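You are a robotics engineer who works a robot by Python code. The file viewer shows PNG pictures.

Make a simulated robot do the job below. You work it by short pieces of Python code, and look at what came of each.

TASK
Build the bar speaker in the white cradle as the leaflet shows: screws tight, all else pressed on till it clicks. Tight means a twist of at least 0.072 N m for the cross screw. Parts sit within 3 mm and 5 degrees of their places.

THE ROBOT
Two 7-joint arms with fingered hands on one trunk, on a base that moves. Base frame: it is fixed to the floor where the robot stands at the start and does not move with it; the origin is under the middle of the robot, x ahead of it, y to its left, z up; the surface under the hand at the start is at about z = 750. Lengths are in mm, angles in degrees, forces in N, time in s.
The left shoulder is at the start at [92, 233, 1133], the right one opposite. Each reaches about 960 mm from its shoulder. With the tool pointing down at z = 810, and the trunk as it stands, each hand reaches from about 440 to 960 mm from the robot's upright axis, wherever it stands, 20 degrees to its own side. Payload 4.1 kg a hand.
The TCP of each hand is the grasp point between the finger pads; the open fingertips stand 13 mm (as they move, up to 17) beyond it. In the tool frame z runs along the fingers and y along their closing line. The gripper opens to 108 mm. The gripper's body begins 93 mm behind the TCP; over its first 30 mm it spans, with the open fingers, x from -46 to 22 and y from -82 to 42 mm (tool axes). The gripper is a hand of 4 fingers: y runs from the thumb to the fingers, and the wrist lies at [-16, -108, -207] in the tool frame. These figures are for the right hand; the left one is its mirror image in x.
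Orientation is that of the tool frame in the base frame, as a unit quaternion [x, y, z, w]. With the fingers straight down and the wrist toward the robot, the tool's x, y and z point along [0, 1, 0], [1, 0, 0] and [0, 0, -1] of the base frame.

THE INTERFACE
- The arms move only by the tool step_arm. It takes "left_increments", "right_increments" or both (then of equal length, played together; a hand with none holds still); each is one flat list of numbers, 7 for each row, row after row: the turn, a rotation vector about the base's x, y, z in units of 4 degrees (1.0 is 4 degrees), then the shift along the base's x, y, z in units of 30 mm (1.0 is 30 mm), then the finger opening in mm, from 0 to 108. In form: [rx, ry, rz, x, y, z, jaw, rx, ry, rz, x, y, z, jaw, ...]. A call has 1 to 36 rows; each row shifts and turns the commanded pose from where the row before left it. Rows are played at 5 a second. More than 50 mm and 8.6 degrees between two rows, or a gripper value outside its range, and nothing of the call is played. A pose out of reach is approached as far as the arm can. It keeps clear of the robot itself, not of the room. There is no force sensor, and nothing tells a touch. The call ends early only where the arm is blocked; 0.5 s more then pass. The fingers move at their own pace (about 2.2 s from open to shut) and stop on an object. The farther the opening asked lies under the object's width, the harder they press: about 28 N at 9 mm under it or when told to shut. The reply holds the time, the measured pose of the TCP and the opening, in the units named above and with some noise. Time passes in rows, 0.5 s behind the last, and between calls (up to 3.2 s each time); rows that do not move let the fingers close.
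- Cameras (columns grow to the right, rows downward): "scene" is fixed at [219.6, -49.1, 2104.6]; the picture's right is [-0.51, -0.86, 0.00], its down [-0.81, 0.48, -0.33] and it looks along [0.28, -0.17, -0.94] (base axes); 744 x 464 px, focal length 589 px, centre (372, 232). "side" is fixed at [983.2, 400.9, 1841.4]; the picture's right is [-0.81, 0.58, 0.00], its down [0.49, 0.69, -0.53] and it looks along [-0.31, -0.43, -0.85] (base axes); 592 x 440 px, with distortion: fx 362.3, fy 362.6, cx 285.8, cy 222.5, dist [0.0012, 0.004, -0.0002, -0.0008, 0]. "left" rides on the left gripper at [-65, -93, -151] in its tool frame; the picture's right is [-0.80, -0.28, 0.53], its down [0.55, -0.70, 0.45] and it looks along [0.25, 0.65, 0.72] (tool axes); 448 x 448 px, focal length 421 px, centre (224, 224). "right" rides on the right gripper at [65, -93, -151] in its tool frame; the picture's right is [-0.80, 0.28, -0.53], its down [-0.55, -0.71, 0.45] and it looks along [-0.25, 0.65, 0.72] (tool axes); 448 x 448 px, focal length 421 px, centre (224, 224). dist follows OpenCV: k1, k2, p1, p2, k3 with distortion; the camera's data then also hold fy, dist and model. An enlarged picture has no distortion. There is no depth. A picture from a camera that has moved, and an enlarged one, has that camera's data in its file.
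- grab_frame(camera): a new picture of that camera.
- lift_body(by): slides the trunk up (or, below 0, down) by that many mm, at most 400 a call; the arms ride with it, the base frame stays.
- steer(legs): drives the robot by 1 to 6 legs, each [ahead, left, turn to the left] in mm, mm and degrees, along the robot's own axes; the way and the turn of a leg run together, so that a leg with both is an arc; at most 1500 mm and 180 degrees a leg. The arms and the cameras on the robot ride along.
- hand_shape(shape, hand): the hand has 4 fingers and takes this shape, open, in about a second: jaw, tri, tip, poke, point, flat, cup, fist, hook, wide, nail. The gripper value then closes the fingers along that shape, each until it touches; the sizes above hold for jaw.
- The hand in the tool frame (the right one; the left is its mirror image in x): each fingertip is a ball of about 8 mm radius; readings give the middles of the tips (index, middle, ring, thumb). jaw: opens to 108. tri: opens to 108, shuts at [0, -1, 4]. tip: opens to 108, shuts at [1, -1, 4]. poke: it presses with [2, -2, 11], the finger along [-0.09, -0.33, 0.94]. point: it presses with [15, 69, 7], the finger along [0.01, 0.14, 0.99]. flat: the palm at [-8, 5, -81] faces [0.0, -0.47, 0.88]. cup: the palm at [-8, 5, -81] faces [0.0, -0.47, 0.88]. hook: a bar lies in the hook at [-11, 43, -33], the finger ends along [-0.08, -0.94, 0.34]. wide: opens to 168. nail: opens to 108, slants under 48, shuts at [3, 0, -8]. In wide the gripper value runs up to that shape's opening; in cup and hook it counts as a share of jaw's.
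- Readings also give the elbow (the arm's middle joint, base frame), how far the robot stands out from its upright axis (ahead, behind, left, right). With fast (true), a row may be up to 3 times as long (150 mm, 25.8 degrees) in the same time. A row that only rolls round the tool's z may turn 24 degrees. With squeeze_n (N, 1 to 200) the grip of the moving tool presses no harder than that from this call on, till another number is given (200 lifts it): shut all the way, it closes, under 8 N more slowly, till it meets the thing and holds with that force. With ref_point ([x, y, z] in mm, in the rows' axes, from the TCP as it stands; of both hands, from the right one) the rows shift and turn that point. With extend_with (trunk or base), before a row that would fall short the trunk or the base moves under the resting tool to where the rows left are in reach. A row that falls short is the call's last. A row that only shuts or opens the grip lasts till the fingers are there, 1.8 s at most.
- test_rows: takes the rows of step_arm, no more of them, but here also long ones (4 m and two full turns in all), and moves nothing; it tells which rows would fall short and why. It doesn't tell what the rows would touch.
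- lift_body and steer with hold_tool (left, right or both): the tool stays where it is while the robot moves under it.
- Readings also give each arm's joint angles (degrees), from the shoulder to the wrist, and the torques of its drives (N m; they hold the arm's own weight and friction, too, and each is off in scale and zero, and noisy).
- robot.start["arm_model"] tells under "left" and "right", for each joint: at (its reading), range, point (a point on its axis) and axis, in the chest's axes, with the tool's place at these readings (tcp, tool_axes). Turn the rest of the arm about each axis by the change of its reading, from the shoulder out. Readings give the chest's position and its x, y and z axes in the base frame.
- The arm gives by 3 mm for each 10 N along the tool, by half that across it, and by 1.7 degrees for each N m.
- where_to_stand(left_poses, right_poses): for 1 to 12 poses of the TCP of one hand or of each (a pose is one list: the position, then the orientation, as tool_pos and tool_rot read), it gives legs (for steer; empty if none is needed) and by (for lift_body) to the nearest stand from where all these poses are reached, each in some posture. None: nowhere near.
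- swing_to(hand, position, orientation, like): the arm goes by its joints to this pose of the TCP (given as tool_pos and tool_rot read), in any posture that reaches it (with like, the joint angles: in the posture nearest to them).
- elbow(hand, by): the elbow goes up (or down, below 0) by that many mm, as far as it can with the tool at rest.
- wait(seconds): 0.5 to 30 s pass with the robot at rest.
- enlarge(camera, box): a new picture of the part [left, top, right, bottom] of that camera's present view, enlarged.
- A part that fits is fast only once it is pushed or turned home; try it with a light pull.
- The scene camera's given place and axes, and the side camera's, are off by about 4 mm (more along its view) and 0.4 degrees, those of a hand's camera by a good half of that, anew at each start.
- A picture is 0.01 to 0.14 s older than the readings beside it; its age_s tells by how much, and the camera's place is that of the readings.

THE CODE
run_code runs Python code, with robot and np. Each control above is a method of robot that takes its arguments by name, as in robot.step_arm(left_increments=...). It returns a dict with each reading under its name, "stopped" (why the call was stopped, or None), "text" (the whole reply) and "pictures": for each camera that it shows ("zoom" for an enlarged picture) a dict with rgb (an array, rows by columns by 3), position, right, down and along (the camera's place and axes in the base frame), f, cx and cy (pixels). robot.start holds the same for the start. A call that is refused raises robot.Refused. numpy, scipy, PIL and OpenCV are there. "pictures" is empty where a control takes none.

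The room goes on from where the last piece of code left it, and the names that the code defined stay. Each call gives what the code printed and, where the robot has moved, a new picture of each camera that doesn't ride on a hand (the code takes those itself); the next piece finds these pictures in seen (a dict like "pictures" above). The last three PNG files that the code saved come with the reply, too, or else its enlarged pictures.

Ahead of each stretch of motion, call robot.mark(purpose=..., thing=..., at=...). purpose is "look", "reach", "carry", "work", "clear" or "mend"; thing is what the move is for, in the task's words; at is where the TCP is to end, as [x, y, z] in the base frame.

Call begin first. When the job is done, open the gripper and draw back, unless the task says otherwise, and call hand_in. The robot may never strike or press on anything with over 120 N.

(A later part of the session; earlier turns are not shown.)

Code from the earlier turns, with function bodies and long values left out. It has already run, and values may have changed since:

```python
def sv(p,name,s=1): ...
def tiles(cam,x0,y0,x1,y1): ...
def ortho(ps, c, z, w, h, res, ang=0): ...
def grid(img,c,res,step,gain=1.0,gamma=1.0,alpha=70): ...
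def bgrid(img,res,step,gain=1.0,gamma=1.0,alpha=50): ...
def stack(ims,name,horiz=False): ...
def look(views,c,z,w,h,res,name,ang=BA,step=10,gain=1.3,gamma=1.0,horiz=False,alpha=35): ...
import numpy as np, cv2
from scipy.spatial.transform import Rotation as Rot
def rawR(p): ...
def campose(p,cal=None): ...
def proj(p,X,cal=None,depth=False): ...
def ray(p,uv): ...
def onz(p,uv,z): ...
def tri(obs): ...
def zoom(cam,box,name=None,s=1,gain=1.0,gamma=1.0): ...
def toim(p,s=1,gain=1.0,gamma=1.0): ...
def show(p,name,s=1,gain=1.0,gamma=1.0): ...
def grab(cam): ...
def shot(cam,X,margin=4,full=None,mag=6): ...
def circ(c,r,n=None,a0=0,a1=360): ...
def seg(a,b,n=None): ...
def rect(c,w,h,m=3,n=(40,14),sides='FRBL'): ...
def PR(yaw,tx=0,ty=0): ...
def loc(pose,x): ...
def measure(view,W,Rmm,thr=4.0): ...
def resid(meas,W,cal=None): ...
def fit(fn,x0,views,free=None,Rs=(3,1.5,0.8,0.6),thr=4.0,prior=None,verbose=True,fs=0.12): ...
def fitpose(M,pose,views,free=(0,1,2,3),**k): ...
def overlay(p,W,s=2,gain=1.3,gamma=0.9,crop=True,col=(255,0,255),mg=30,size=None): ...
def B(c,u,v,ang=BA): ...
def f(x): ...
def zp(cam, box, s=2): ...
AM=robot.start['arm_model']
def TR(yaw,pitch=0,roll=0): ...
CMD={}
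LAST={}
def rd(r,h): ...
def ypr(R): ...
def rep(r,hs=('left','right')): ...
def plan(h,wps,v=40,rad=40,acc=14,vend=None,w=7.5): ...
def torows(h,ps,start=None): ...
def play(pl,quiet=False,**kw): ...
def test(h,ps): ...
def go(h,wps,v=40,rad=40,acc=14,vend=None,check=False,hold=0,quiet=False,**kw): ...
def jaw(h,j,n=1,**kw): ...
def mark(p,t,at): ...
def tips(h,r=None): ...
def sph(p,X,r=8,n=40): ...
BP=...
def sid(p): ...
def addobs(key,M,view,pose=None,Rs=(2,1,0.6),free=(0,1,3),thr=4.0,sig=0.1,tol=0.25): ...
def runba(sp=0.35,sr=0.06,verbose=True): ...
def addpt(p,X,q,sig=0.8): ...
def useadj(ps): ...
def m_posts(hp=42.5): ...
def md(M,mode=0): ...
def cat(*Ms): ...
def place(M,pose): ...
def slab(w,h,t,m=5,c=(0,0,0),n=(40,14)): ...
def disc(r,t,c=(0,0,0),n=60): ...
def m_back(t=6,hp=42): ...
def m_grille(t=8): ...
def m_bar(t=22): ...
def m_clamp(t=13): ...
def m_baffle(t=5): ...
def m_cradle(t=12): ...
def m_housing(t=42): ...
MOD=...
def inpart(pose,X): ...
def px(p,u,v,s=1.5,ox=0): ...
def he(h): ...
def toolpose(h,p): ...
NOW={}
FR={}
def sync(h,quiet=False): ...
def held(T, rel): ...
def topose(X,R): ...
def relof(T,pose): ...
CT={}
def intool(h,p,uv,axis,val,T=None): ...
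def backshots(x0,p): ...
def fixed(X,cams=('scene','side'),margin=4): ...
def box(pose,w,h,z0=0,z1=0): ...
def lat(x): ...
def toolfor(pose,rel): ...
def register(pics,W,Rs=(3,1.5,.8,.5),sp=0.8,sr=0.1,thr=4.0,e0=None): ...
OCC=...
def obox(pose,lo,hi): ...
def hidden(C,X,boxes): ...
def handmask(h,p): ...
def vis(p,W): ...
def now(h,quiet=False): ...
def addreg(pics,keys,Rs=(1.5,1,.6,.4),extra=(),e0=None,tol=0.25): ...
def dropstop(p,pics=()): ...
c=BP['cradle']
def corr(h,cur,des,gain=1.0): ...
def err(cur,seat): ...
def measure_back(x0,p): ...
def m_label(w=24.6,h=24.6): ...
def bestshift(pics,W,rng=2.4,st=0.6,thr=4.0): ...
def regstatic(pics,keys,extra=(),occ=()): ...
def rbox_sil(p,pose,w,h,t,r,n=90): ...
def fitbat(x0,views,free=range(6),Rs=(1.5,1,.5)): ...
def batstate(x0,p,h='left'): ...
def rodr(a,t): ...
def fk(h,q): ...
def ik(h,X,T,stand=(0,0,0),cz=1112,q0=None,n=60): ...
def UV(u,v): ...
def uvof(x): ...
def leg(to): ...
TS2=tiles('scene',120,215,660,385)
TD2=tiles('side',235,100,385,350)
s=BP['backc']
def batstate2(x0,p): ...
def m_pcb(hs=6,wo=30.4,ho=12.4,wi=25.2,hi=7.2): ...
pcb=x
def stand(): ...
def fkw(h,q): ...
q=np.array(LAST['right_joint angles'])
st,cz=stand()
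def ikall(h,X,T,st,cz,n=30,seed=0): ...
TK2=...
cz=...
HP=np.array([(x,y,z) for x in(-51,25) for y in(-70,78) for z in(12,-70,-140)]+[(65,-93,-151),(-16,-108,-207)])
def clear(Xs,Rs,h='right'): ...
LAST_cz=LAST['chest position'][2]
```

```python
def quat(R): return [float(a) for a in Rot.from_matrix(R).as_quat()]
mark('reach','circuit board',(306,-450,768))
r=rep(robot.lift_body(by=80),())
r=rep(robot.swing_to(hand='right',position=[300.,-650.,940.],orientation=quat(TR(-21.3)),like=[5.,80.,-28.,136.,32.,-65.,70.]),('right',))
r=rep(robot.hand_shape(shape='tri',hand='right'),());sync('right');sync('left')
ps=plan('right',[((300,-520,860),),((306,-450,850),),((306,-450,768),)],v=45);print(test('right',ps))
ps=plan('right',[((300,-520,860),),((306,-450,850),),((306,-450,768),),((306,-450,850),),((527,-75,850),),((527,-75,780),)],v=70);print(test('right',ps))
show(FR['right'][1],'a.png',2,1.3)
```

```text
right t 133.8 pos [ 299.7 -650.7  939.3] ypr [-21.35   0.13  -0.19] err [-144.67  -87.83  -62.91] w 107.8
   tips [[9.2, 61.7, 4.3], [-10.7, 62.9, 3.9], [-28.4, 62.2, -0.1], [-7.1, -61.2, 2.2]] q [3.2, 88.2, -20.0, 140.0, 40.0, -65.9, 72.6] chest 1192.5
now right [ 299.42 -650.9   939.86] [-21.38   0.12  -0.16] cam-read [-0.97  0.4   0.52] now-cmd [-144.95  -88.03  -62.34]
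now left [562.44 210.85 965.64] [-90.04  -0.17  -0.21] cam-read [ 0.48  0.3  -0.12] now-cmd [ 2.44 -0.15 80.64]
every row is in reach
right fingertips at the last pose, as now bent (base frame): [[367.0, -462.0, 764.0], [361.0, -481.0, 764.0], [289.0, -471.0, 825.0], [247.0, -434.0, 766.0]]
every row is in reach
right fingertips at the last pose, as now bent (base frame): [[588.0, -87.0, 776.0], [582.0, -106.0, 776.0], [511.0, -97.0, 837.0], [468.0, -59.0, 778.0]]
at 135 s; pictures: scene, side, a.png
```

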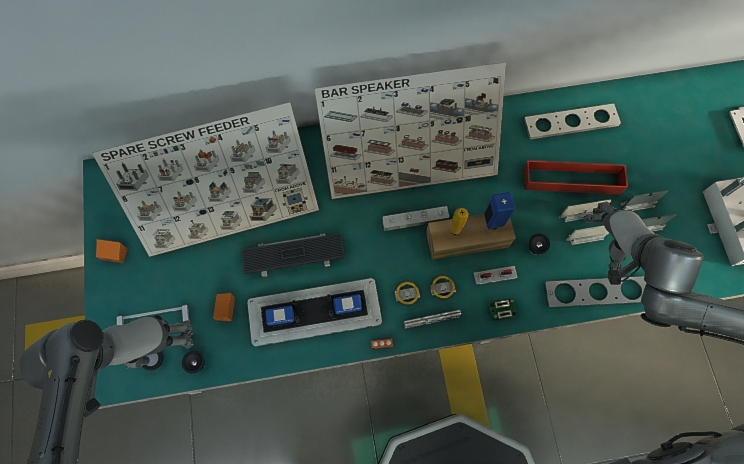

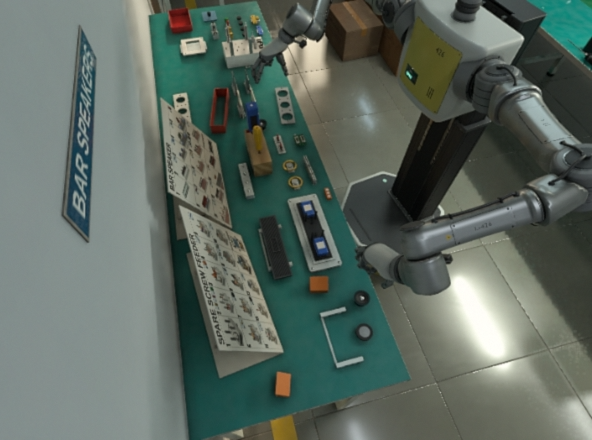

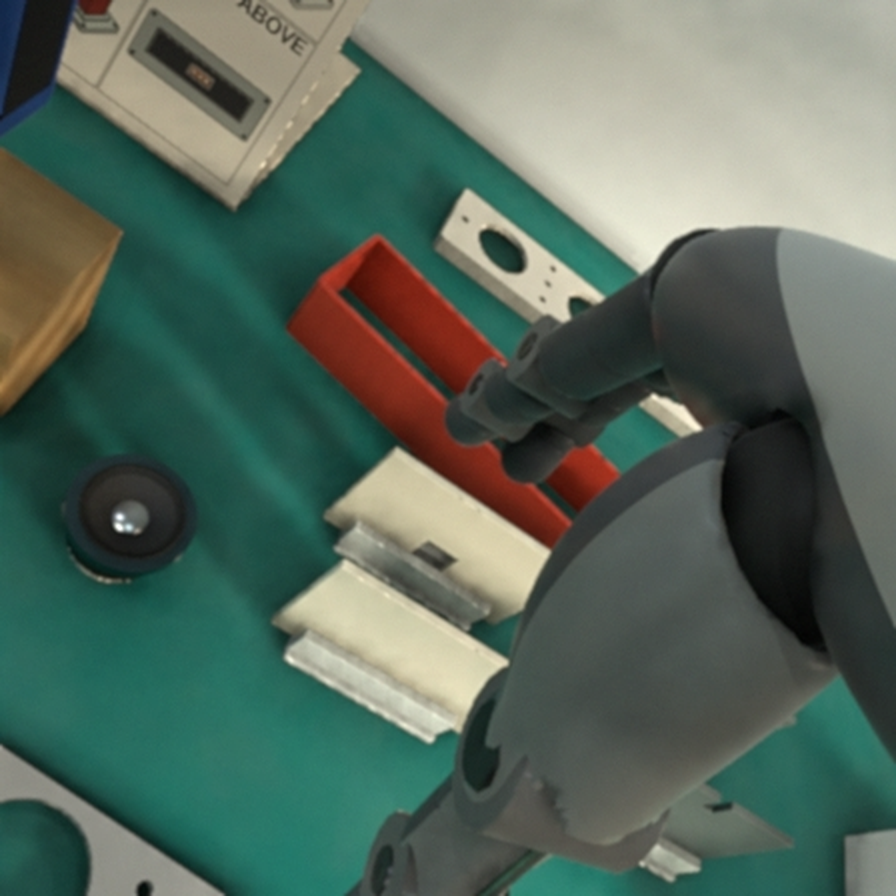

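```python
MOD['pcb']=m_pcb(6.1,30.8,12.25,24.9,7.2);BP['pcb']=pcb[:6].copy()
for v in(TS2,TD2):addobs('pcb',MOD['pcb'],v,Rs=(.6,.4),free=(0,1,3))
for v in(TS2,TD2):addobs('baffle',MOD['baffle'],v,Rs=(1,.5),free=(0,1,3))
MOD['backall']=cat(*[circ((a,b_,42),2.45,18) for a in(-39,39) for b_ in(-18,18)])
for v in(TS2,TD2):addobs('backc',MOD['backall'],v,Rs=(.7,.4),free=(0,1,3))
p=FR['right'][1]
Hs=[shot('right',box(BP['baffle'],240,60)[[0,2]],30,full=p),shot('right',loc(BP['clamp'],[(-120,-30,-12),(-120,30,0),(0,30,0),(0,-30,-12)]),full=p)]
regstatic(Hs,[('baffle','baffle'),('clamp','clamp')])
pL=FR['left'][1];HLc=[shot('left',loc(c,[(a0,-55,-16),(a0,55,0),(a1,-55,-16),(a1,55,0)]),full=pL) for a0,a1 in[(-150,0),(0,150)]]
regstatic(HLc,[('cradle','rim'),('backc','backall')],occ=[obox(s,(-119,-29,-8),(119,29,19))])
stack([overlay(Hs[0],place(MOD['baffle'],BP['baffle']),1.1,crop=False),overlay(Hs[1],place(MOD['clamp'],BP['clamp']),1.1,crop=False),overlay(HLc[0],cat(place(MOD['rim'],c),place(MOD['backall'],s)),1.1,crop=False)],'b.png',True)
b=BP['pcb'];Rg=TR(b[3],-1.0)
r=go('right',[((302,-520,870),None,70),(np.r_[b[:2],850],Rg,62),(np.r_[b[:2],805],Rg,60)],v=35,acc=9,rad=30)
p=now('right');hp=shot('right',box(b,66,50,-12,12),full=p)
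regstatic([hp],[('pcb','pcb')],extra=[p])
runba(sp=0.7,sr=0.08);c=BP['cradle'];s=BP['backc'];useadj([hp])
stack([toim(p,1.5,1.4),overlay(hp,place(MOD['pcb'],BP['pcb']),1.5,1.5,crop=False)],'a.png',True)
```

```text
pcb scene 118 / 256 [-0.01 -0.03  0.   -0.05]
pcb side 97 / 256 [-0.04 -0.06  0.    0.17]
baffle scene 167 / 452 [ 0.04 -0.01  0.    0.02]
baffle side 169 / 452 [ 0.22 -0.16  0.    0.01]
backc scene 65 / 72 [-0.02  0.09  0.    0.01]
backc side 37 / 72 [-0.22 -0.18  0.    0.05]
reg [ 0.01  0.06  0.03 -0.1   0.09 -0.33] 219 / 219
reg [ 0.13 -0.04 -0.11 -1.76 -0.21 -1.23] 200 / 204
right t 137.6 pos [ 306.2 -448.9  805.7] ypr [-20.94  -0.89   0.08] err [0.51 0.64 0.7 ] w 58.4
   tips [[9.7, 37.2, 3.9], [-10.1, 36.9, 4.6], [-25.8, -7.7, -59.6], [-3.8, -37.6, 3.0]] q [3.5, 31.0, -38.5, 137.4, -5.2, -96.9, 55.7] chest 1193.0
now right [ 306.14 -448.59  806.04] [-20.99  -0.96   0.13] cam-read [-0.12  0.62  0.67] now-cmd [0.45 0.95 1.04]
reg [-0.01  0.01  0.05 -1.57 -0.62 -0.54] 112 / 112
scene [ 0.13  0.04  0.56  0.23  0.   -0.04] sd [0.03 0.02 0.04 0.58 0.82 1.22]
side [ 0.16 -0.09 -0.03 -2.01  1.28 -2.1 ] sd [0.02 0.03 0.04 0.7  0.82 1.08]
left [ 0.1   0.1   0.1   2.67  0.03 -1.8 ] sd [0.04 0.04 0.04 0.72 0.63 0.94]
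right [ 0.12 -0.03  0.16 -0.79 -2.12 -0.06] sd [0.07 0.07 0.06 0.83 0.78 1.07]
back [758.61 161.24 758.31 -21.37] sd [0.33 0.3  1.26 0.05]
back2 [758.22 162.79 758.38 -21.58] sd [0.33 0.3  1.26 0.05]
back3 [754.7  165.68 758.2  -21.96] sd [0.33 0.3  1.26 0.05]
back4 [750.72 133.07 758.15 -20.58] sd [0.32 0.3  1.26 0.05]
backc [526.11 -75.81 770.47 -21.39] sd [0.3  0.32 1.25 0.05]
baffle [ 225.34 -666.79  759.14  -28.02] sd [0.55 0.46 1.28 0.05]
bar [ 598.8  -398.68  772.41  -21.41] sd [0.4  0.31 1.26 0.05]
bat1 [ 536.08 -307.51  769.26 -101.35] sd [0.36 0.32 1.26 0.21]
bat1b [ 593.68 -257.75  775.68 -104.43] sd [1.18 1.91 3.31 0.3 ]
bat2 [1008.87  218.48  769.53  -91.18] sd [0.35 0.38 1.27 0.17]
clamp [ 617.52 -892.67  761.61  -21.5 ] sd [0.68 0.34 1.3  0.05]
cradle [526.82 -75.6  766.38 -21.38] sd [0.3  0.31 1.25 0.04]
grille [ 672.93 -100.39  771.03  -21.38] sd [0.3  0.29 1.25 0.05]
pcb [ 305.09 -449.96  764.11  -21.38] sd [0.42 0.41 1.27 0.1 ]
left [ 498.2  304.3 1116.9] [ 0.09 -0.02 -0.09 -1.42 -0.01 -0.84]
left [ 582.   -60.5 1186.5] [ 0.02  0.05  0.06 -0.77  0.09 -0.26]
left [ 615.5   72.1 1096.5] [-0.01  0.03  0.01 -0.73 -0.31  0.27]
left [634.7 125.  984.4] [-0.04 -0.03  0.04 -1.13 -0.45  0.67]
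left [646.1 132.9 914.1] [-0.06 -0.05  0.03 -0.65 -1.59  0.32]
left [646.2 136.5 952.8] [-0.02 -0.05 -0.01  0.07 -0.85 -0.03]
left [674.5 218.5 975.6] [ 0.02 -0.02 -0.03 -0.15  0.44  0.15]
left [680.2 252.9 968.6] [-0.03  0.05  0.03 -0.75 -0.67  0.88]
left [945.1 314.4 942.8] [-0.   -0.01 -0.   -0.13 -0.49  0.82]
right [ 235.6 -555.6 1090.9] [ 0.01  0.02  0.    0.34  0.13 -0.14]
right [ 239.1 -353.2  955.7] [-0.    0.    0.02 -0.86 -0.4  -0.26]
right [ 386.9 -409.5 1151.7] [ 0.04 -0.05 -0.05  0.63  0.78  0.49]
worst [(0.19, 'grille', 'side'), (0.18, 'back', 'side'), (0.17, 'bar', 'side'), (0.17, 'backc', 'side'), (0.17, 'back3', 'side'), (0.16, 'baffle', 'side'), (0.16, 'back', 'side'), (0.15, 'clamp', 'side')]
at 138 s; pictures: scene, side, b.png, a.png
```

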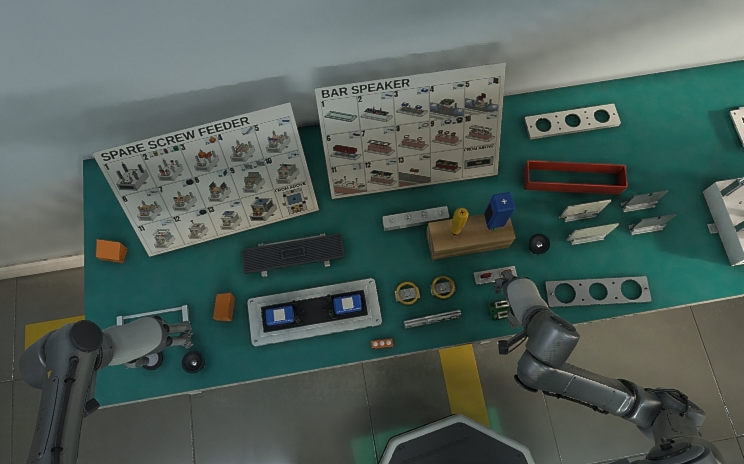

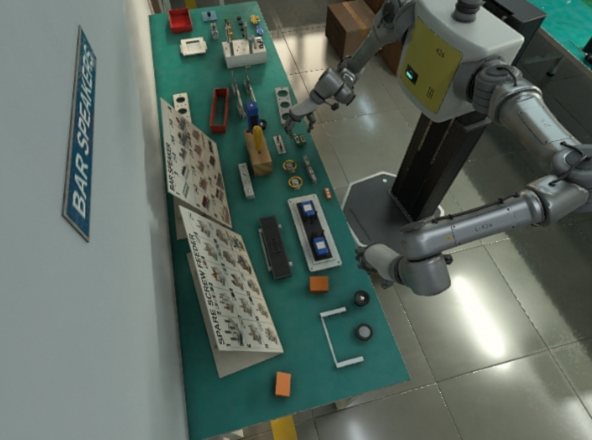

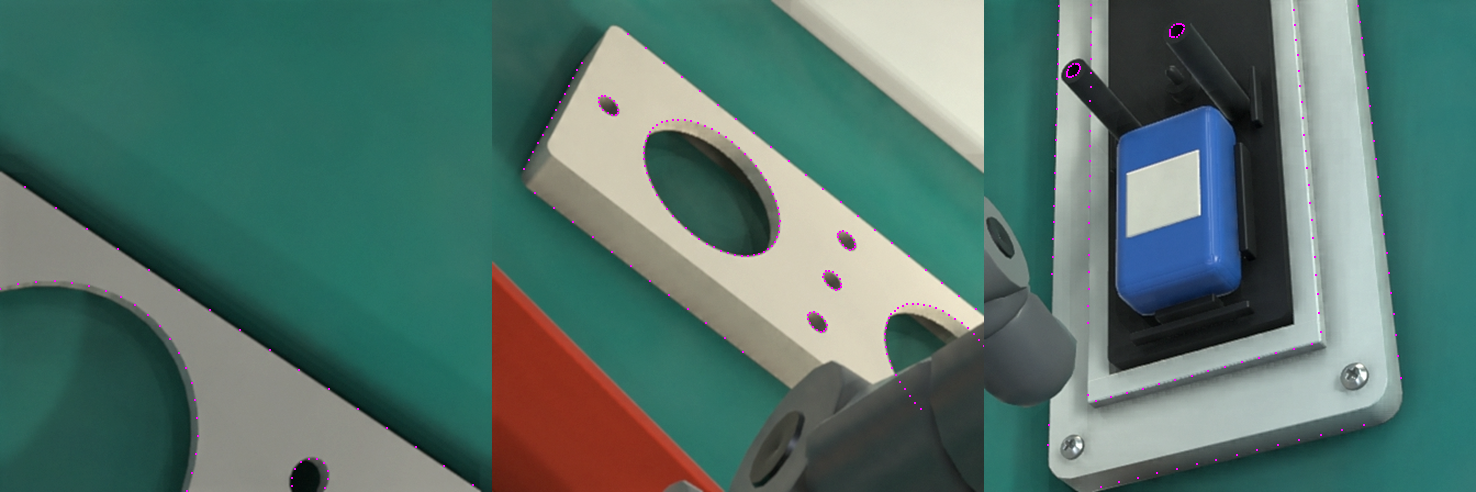

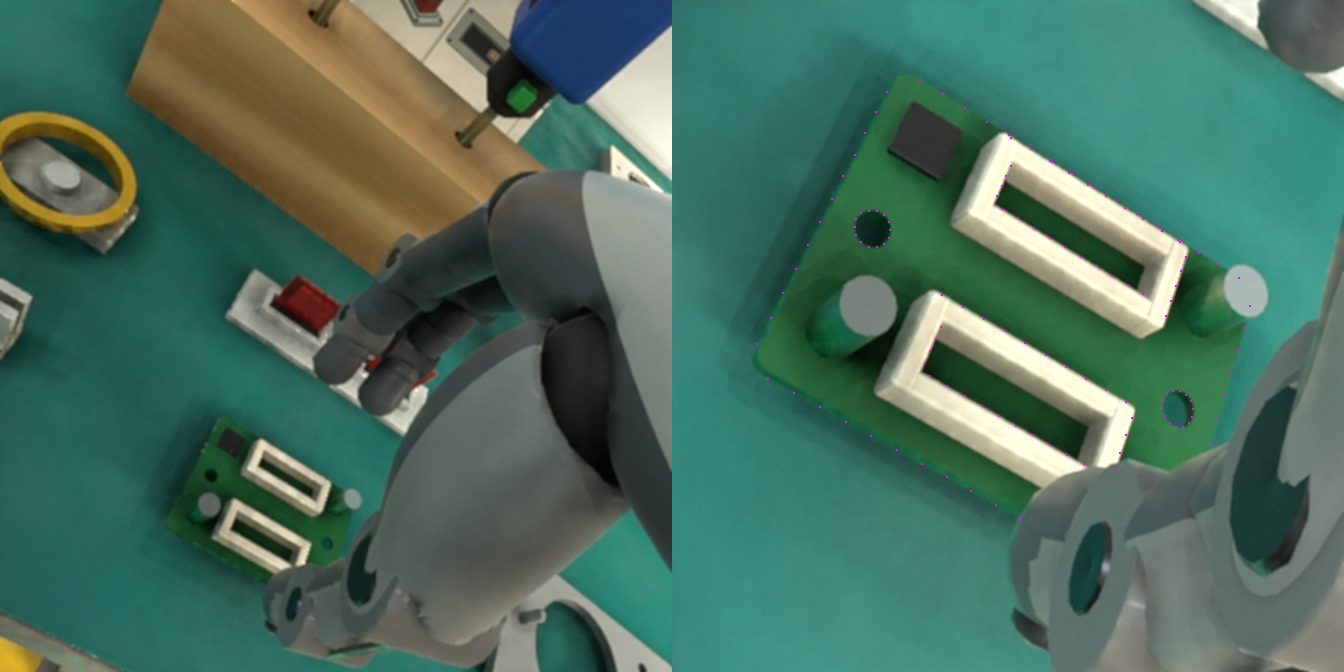

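```python
b=BP['pcb'];Rg=TR(b[3],-1.0);G=b[:3]-Rg@np.array([-1.0,0,0])
sync('right');r=go('right',[(np.r_[G[:2],790],Rg,57),(np.r_[G[:2],766.0],Rg,55)],v=12,acc=6,rad=5)
r=jaw('right',0,squeeze_n=9)
p=now('right');hp=shot('right',box(b,66,50,-12,12),full=p)
x=fitpose(MOD['pcb'],b,[hp],range(4),Rs=(2,1,.5));x=fitpose(MOD['pcb'],x,[hp],range(6),Rs=(.6,.4));REL=relof(CT['right'],x);print(REL[0],inpart(x,np.array(r['right_fingertips'])@CT['right'][1].T+CT['right'][0]))
stack([toim(p,1.5,1.4),overlay(hp,place(MOD['pcb'],x),1.5,1.5,crop=False)],'a.png',True)
```

```text
now right [ 306.14 -448.59  806.04] [-20.99  -0.96   0.13] cam-read [-0.12  0.62  0.67] now-cmd [0.45 0.95 1.04]
right t 139.1 pos [ 305.7 -448.4  765.2] ypr [-21.51  -0.99   0.02] err [ 0.24  0.63 -0.8 ] w 56.3
   tips [[9.5, 35.9, 2.9], [-10.1, 36.1, 4.6], [-25.8, -7.7, -59.6], [-3.7, -35.8, 2.9]] q [0.2, 30.7, -39.7, 132.0, -8.3, -89.6, 56.7] chest 1192.9
right t 140.6 pos [ 305.5 -448.6  765.2] ypr [-21.51  -0.99   0.02] err [ 0.04  0.43 -0.8 ] w 34.4
   tips [[9.0, 22.0, 3.0], [-10.8, 20.9, 2.9], [-26.8, -8.2, -65.6], [-1.0, -20.9, 1.1]] q [0.2, 30.7, -39.7, 132.0, -8.3, -89.6, 56.7] chest 1192.9
now right [ 304.72 -449.27  765.01] [-21.56  -0.94   0.07] cam-read [-1.56 -1.34 -0.38] now-cmd [-0.74 -0.24 -0.99]
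[ 306.54 -448.98  764.98  -19.88    0.      0.  ] inliers [(18, 256, 0.07)]
[ 306.02 -447.99  769.72  -17.83    6.81   -5.5 ] inliers [(21, 256, 0.04)]
[ 2.59  1.3  -4.88] [[ -5.86  20.19  -9.47]
 [ 13.75  17.71 -11.02]
 [ 34.46  -5.29  58.53]
 [  1.63 -22.89  -3.83]]
at 141 s; pictures: scene, side, a.png
```

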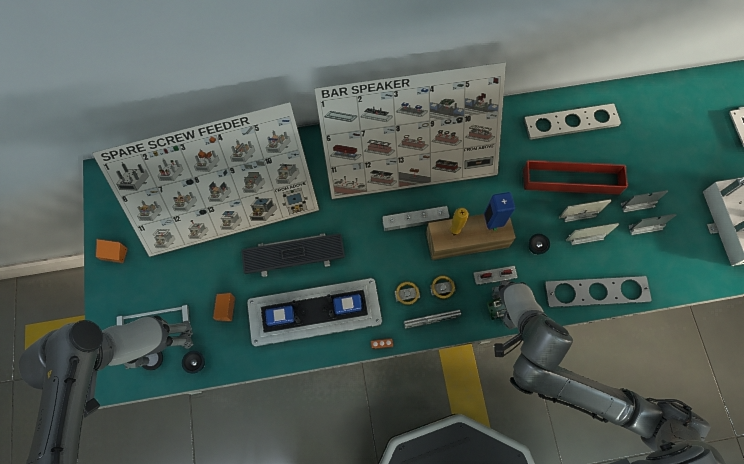

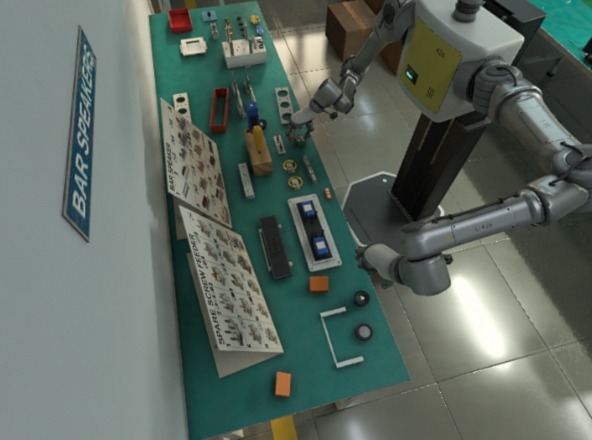

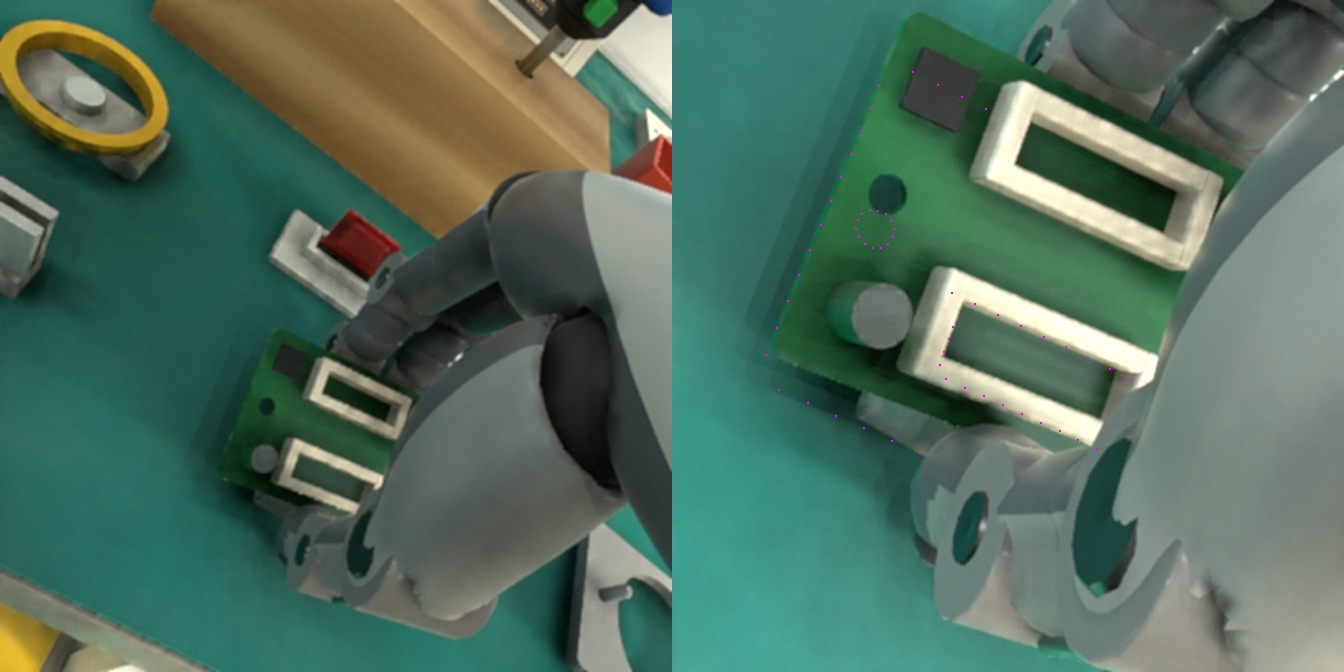

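```python
from scipy.optimize import least_squares as LS
uv=np.array([(888-672,194),(915-672,14),(778-672,352),(1013-672,82),(975-672,177),(1182-672,267),(940-672,268),(899-672,362)])/1.5
Mp=np.array([(-24,0,0),(-29.6,21.6,0),(-29.6,-21.6,0),(-15.2,18,6),(-15.2,6,3),(15.2,6,3),(-15.2,-6,6),(-15.2,-18,3)])
sol=LS(lambda x:(proj(hp,loc(x,Mp[[0,1,2,3,6]]))-uv[[0,1,2,3,6]]).ravel(),b+[0,0,6,0,20,0]).x;print(sol)
x=fitpose(MOD['pcb'],sol,[hp],range(6),Rs=(1.5,1,.5));print(err(x,b))
zs=shot('side',tips('right')[[0,1,3]],6);zc=shot('scene',tips('right')[[0,1,3]],6)
W=cat(place(MOD['pcb'],x),*[sph(zs,t) for t in tips('right')[[0,3]]])
stack([overlay(zs,W,gain=1.6,size=800,mg=60),overlay(hp,place(MOD['pcb'],x),1.5,1.5,crop=False)],'a.png',True)
zl=shot('scene',tips('left')[[0,1,3]],10);zl2=shot('side',tips('left')[[0,1,3]],10)
stack([overlay(q_,cat(*[sph(q_,t) for t in tips('left')[[0,1,3]]]),gain=1.8,size=750,mg=80) for q_ in(zl,zl2)],'b.png',True)
```

```text
[ 309.11 -447.35  777.02  -15.4    30.66  -18.64]
[ 310.43 -447.86  773.34  -12.94   23.34   -3.29] inliers [(48, 256, 0.04)]
[-3.91  4.2   9.23  8.44 23.34 -3.29]
at 141 s; pictures: a.png, b.png
```

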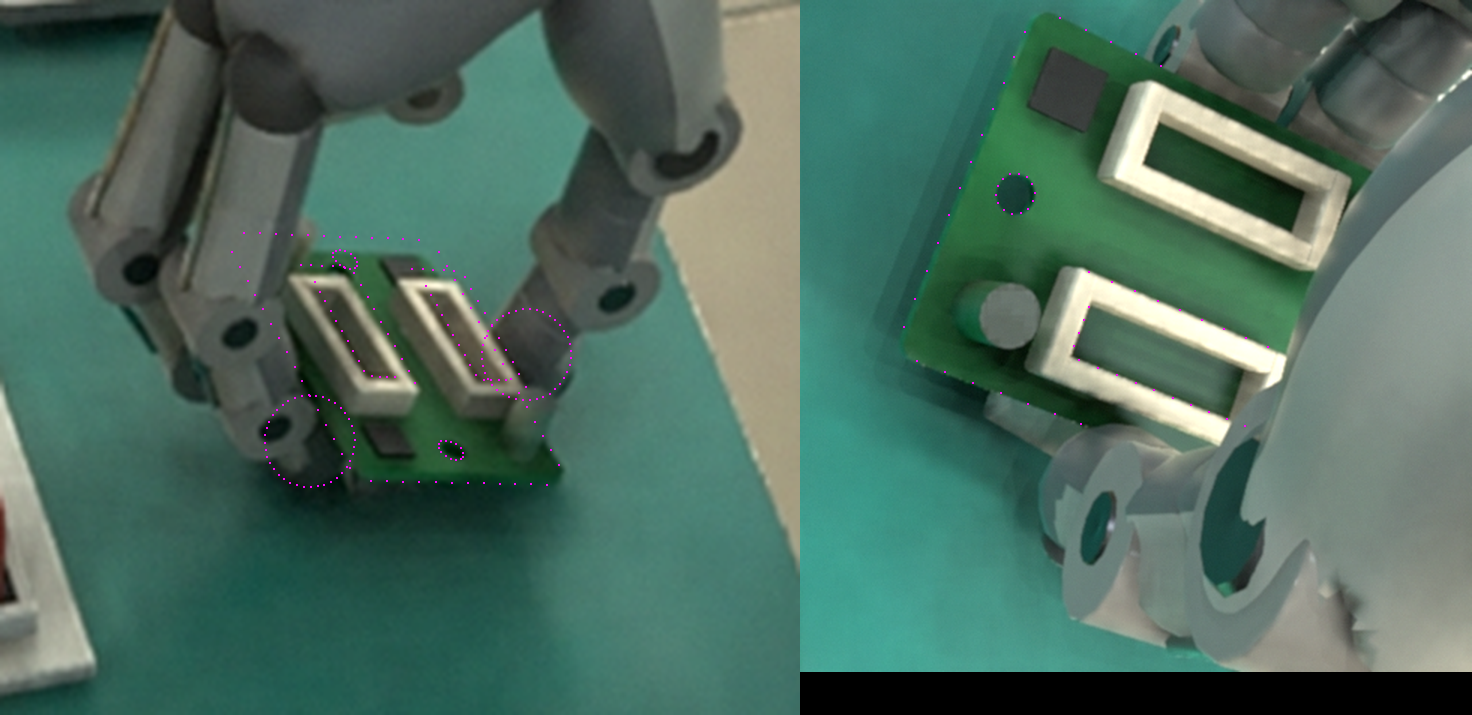

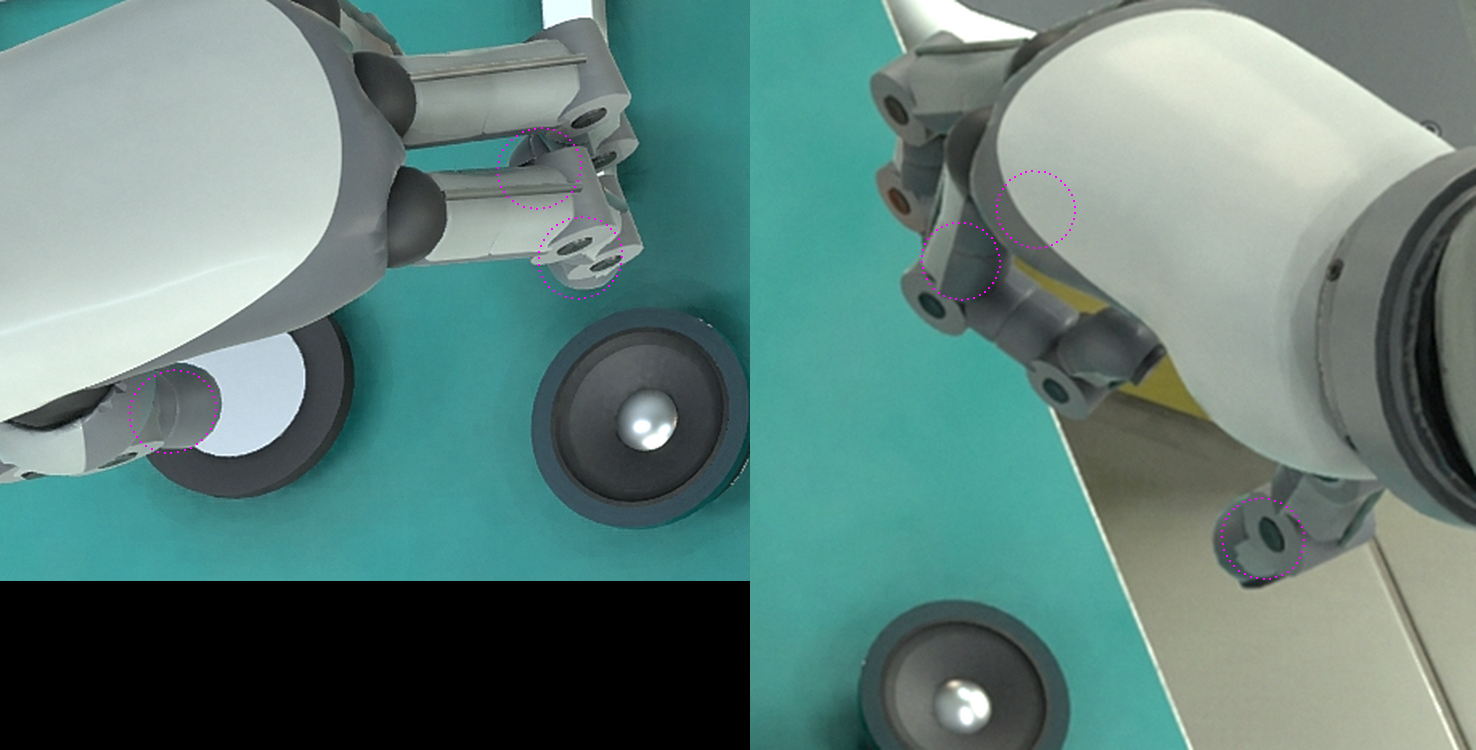

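```python
import inspect
pr=grab('right'); show(pr,'a.png',2,1.3)
Xp=box(BP['pcb'],90,80,-12,30)
z=shot('right',Xp,full=pr); show(z,'b.png',2,1.3)
zs=shot('scene',Xp); zd=shot('side',Xp)
stack([toim(zs,1,1.3),toim(zd,1,1.3)],'c.png') if 'stack' in globals() else None
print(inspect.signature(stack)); print(CMD['right'], LAST['right_fingertips'], tips('right'))
```

```text
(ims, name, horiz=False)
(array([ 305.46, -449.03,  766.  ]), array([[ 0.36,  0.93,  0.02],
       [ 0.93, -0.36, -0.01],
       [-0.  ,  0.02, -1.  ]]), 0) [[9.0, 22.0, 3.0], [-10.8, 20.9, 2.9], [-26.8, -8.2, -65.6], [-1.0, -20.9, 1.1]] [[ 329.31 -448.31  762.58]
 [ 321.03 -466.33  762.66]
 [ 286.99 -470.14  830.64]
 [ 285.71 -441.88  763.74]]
at 141 s; pictures: a.png, b.png, c.png
```

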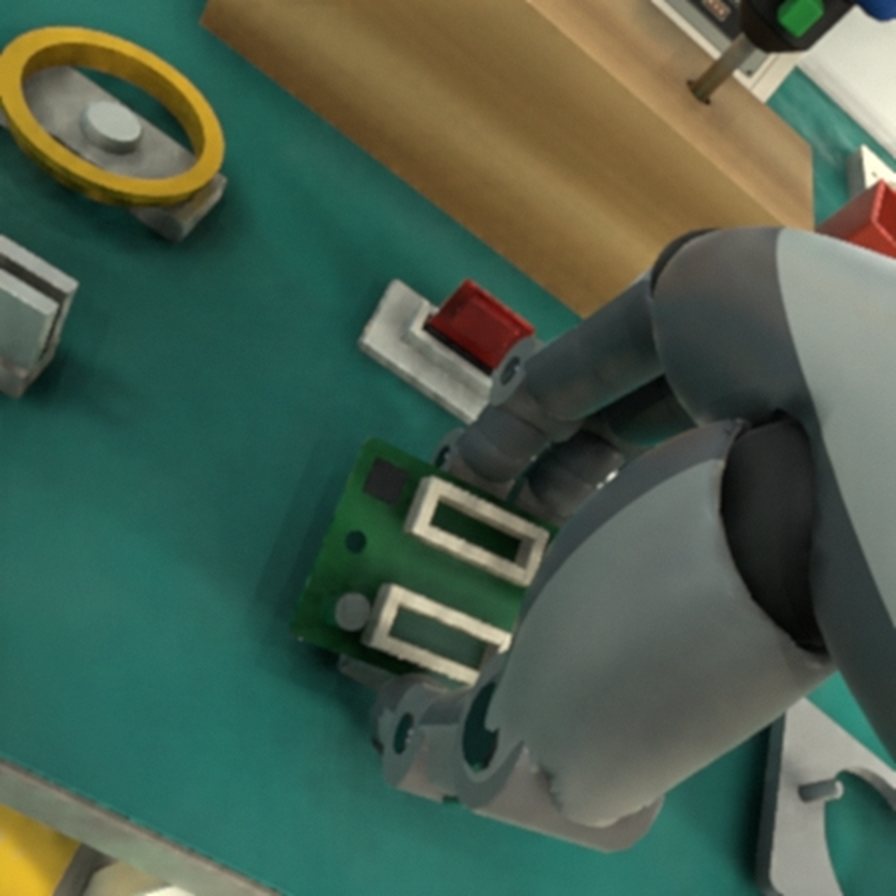

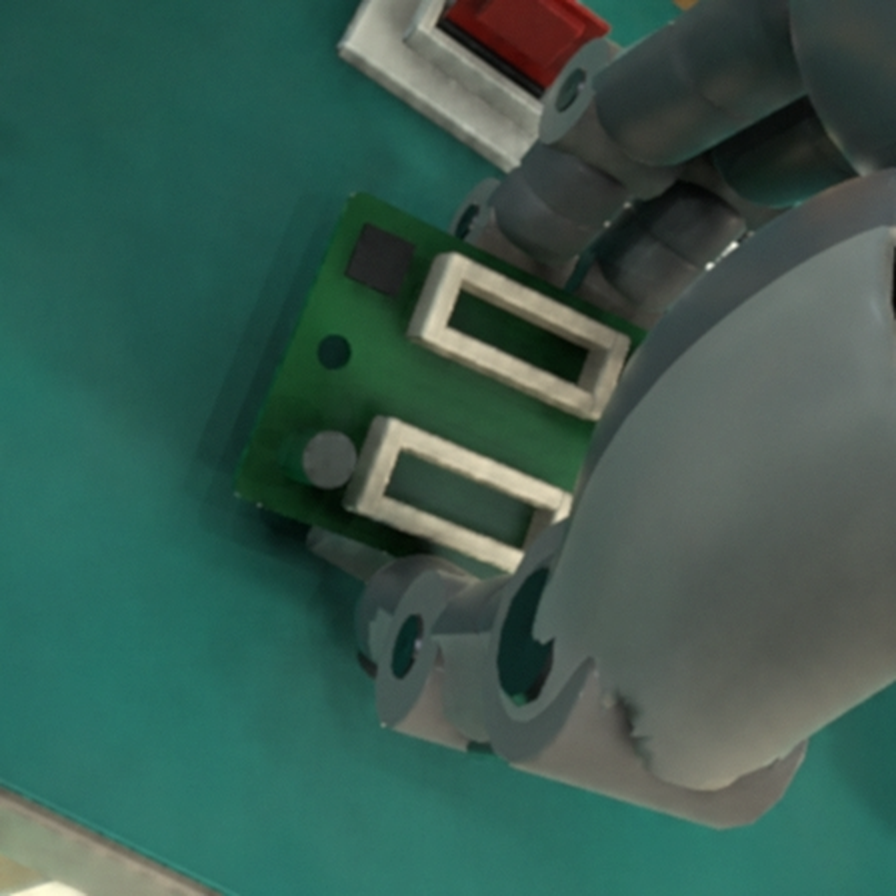

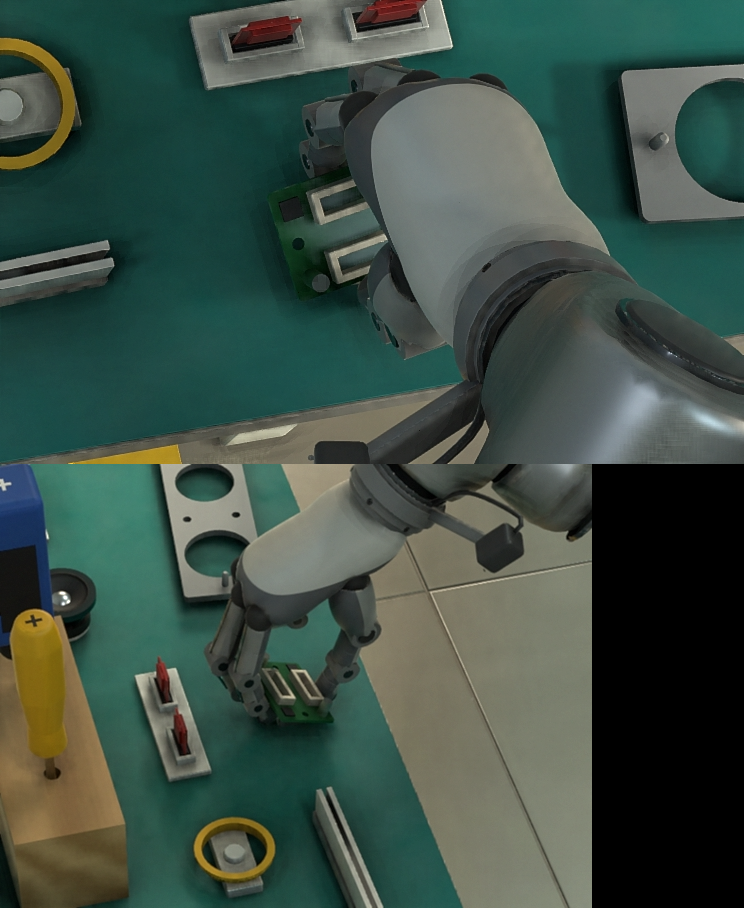

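```python
mark('mend','green PCB',CMD['right'][0])
X,R,_=CMD['right']
play({'right':[(X,R,j) for j in (37,40.5,44,47.5,51,55,60)]})
now('right')
pr=NOW['right']; 
z=shot('right',Xp,full=pr); show(z,'b.png',2,1.3)
zs=shot('scene',Xp); zd=shot('side',Xp)
stack([toim(zs,1,1.3),toim(zd,1,1.3)],'c.png')
```

```text
right t 143.7 pos [ 305.7 -448.6  765.3] ypr [-21.51  -0.99   0.02] err [ 0.24  0.43 -0.7 ] w 58.8
   tips [[10.8, 37.6, 3.9], [-8.8, 36.6, 4.1], [-26.9, -6.8, -59.1], [-4.1, -37.3, 3.2]] q [0.2, 30.7, -39.7, 132.0, -8.3, -89.6, 56.7] chest 1192.9
now right [ 304.98 -449.17  765.12] [-21.56  -0.94   0.07] cam-read [-1.44 -1.14 -0.35] now-cmd [-0.48 -0.14 -0.88]
Traceback (most recent call last):
  File "code97", line 6, in <module>
    z=shot('right',Xp,full=pr); show(z,'b.png',2,1.3)
TypeError: tuple indices must be integers or slices, not str
at 144 s; pictures: scene, side
```

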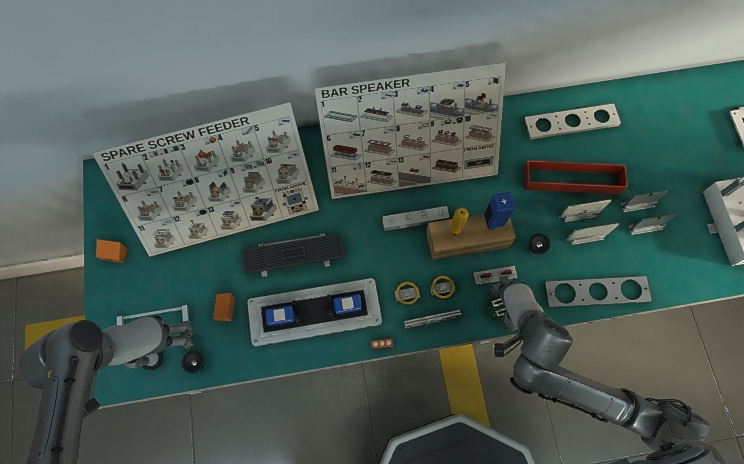

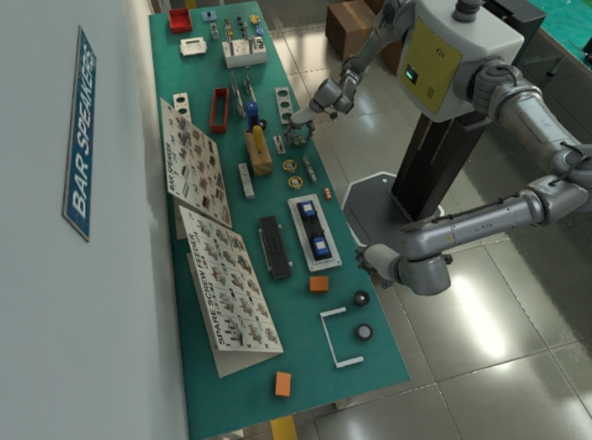

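```python
print(type(FR['right']),type(CT['right']),type(NOW['right']))
pr=FR['right']
z=shot('right',Xp,full=pr); show(z,'b.png',2,1.3)
zs=shot('scene',Xp); zd=shot('side',Xp)
stack([toim(zs,1,1.3),toim(zd,1,1.3)],'c.png')
```

```text
<class 'tuple'> <class 'tuple'> <class 'tuple'>
Traceback (most recent call last):
  File "code98", line 3, in <module>
    z=shot('right',Xp,full=pr); show(z,'b.png',2,1.3)
TypeError: tuple indices must be integers or slices, not str
at 144 s; pictures: none, as the robot has not moved
```

```python
def desc(x):
    if isinstance(x,dict): return 'dict'+str(list(x)[:4])
    if isinstance(x,(tuple,list)): return [desc(a) for a in x]
    return type(x).__name__+str(np.shape(x))
print(desc(FR['right']),desc(CT['right']),desc(NOW['right']))
import dis
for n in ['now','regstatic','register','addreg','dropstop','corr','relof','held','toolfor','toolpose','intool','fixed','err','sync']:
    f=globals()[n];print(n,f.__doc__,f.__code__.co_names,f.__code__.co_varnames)
pr=grab('right')
z=shot('right',Xp,full=pr); show(z,'b.png',2,1.3)
zs=shot('scene',Xp); zd=shot('side',Xp)
stack([toim(zs,1,1.3),toim(zd,1,1.3)],'c.png')
```

```text
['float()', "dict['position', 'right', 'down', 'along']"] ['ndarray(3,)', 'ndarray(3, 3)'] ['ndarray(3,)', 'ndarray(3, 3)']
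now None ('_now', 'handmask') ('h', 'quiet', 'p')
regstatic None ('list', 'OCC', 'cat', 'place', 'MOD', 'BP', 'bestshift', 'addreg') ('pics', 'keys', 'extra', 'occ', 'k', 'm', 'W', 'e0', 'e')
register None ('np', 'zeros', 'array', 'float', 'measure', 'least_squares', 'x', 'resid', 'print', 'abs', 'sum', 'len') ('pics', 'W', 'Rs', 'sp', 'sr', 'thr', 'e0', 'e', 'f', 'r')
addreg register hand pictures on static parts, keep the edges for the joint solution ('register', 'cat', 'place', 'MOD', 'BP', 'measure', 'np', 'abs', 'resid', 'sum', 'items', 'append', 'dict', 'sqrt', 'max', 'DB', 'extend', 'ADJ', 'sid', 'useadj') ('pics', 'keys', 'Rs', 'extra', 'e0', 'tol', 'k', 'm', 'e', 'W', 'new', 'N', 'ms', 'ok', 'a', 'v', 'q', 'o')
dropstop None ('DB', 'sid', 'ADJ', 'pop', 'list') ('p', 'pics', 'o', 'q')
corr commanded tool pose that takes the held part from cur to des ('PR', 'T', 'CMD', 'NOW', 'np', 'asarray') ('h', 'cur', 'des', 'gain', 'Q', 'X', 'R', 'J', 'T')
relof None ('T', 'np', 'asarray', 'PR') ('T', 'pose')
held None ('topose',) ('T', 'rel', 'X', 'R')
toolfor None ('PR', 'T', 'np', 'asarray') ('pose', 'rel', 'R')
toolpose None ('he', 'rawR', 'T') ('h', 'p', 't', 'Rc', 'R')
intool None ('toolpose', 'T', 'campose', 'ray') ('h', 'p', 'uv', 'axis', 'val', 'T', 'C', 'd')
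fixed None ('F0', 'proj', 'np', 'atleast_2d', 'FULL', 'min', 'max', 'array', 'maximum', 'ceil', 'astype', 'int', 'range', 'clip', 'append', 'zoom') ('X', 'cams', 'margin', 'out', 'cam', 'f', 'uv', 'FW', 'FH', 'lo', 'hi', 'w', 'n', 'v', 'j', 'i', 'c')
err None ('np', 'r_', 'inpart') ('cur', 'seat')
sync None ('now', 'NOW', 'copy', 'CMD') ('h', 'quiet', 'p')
at 144 s; pictures: b.png, c.png
```

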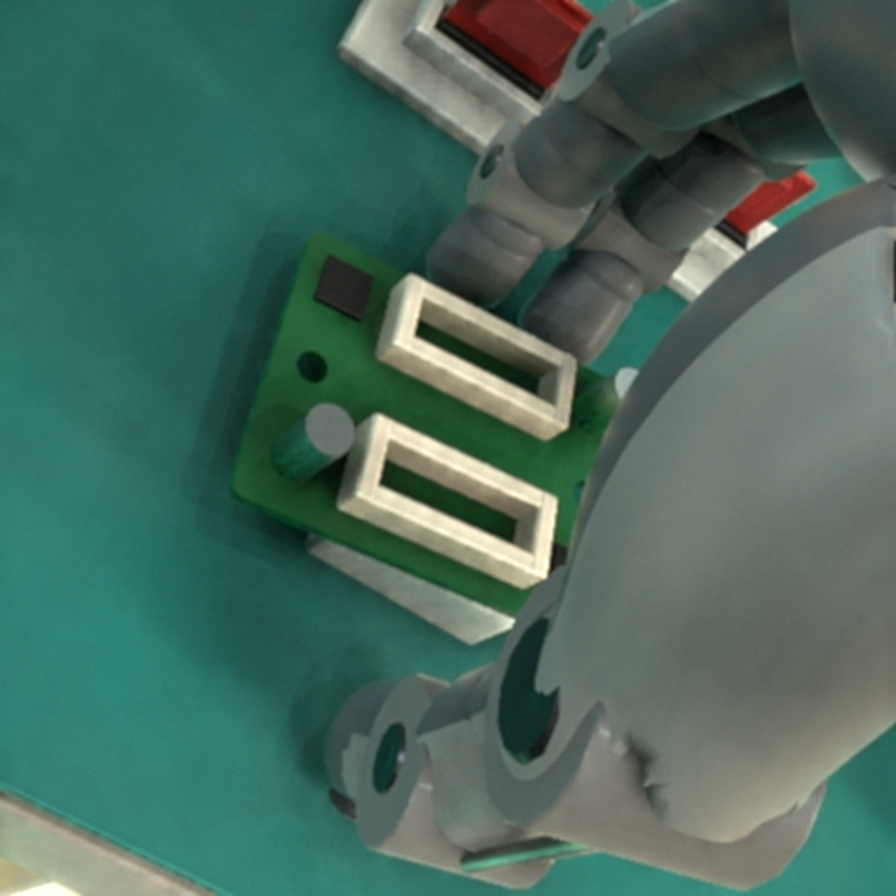

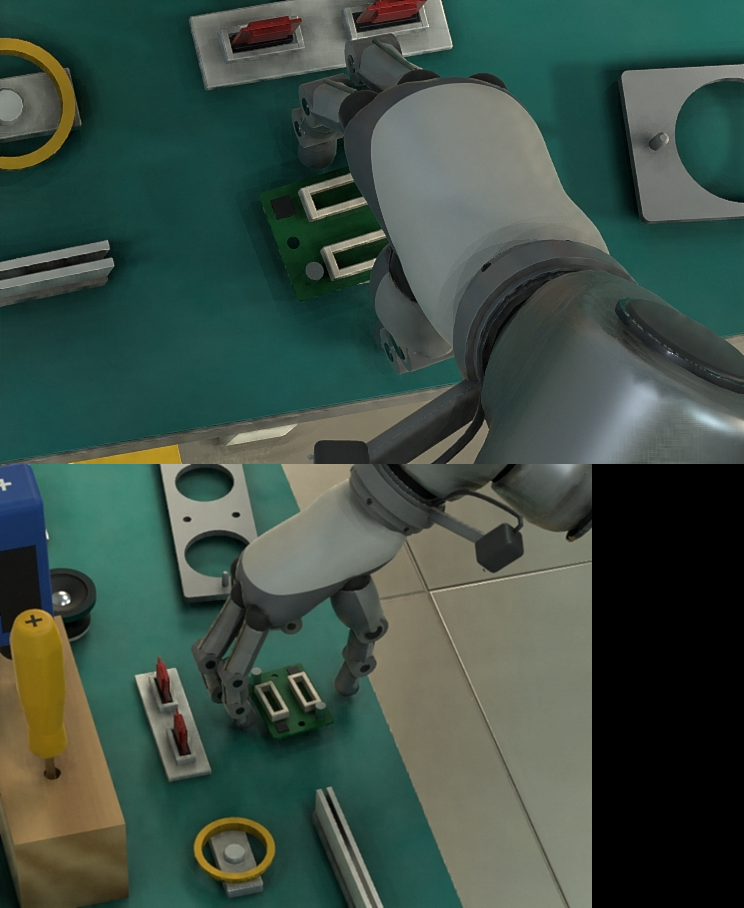

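```python
pr=now('right'); z=shot('right',Xp,full=pr)
OCC[:]=[]
C=tri([(z,(312/2,366/2)),(zs,(293,243)),(zd,(300,733-464))]);print(C)
print(onz(z,[(312/2,366/2),(233/2,494/2),(316/2,233/2)],764.1))
x=np.r_[309.5,-448,764.1,-13,0,0]
A=onz(z,(312/2,366/2),764.1); x[:2]=A[:2]+24*PR(-13)[:2,0]
x=fitpose(MOD['pcb'],x,[[z]],free=(0,1,3),Rs=(2.5,1.5,0.8,0.5))
x2=fitpose(MOD['pcb'],x,[[z],[zs],[zd]],free=(0,1,2,3,4,5),Rs=(1.5,0.8,0.5))
overlay(z,place(MOD['pcb'],x),size=900).save('a.png')
print([inpart(x,t) for t in tips('right')])
print(inpart(x,onz(z,[(307/2,540/2),(475/2,643/2)],762.1)),inpart(BP['pcb'],onz(z,[(307/2,540/2),(475/2,643/2)],762.1)))
```

```text
now right [ 304.98 -449.17  765.12] [-21.56  -0.94   0.07] cam-read [-1.44 -1.14 -0.35] now-cmd [-0.48 -0.14 -0.88]
(array([ 319.33, -426.22,  757.62]), array([2.01, 0.95, 2.01]))
[[ 317.59 -424.97  764.1 ]
 [ 297.36 -414.34  764.1 ]
 [ 339.33 -425.02  764.1 ]]
[ 311.58 -448.28  764.1   -14.3     0.      0.  ] inliers [(74, 256, 0.07)]
[ 311.88 -448.27  763.92  -14.19    0.52    0.26] inliers [(71, 256, 0.11), (59, 256, 0.21), (98, 256, 0.11)]
[array([-4.23, 33.1 , -2.05]), array([15.09, 29.65, -2.27]), array([ 27.5 , -16.75,  60.16]), array([  1.16, -43.08,  -2.64])]
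[[-17.2  -23.06  -2.  ]
 [ 10.43 -27.28  -2.  ]] [[-18.16 -19.58  -2.01]
 [  9.78 -20.36  -2.01]]
at 144 s; pictures: a.png
```

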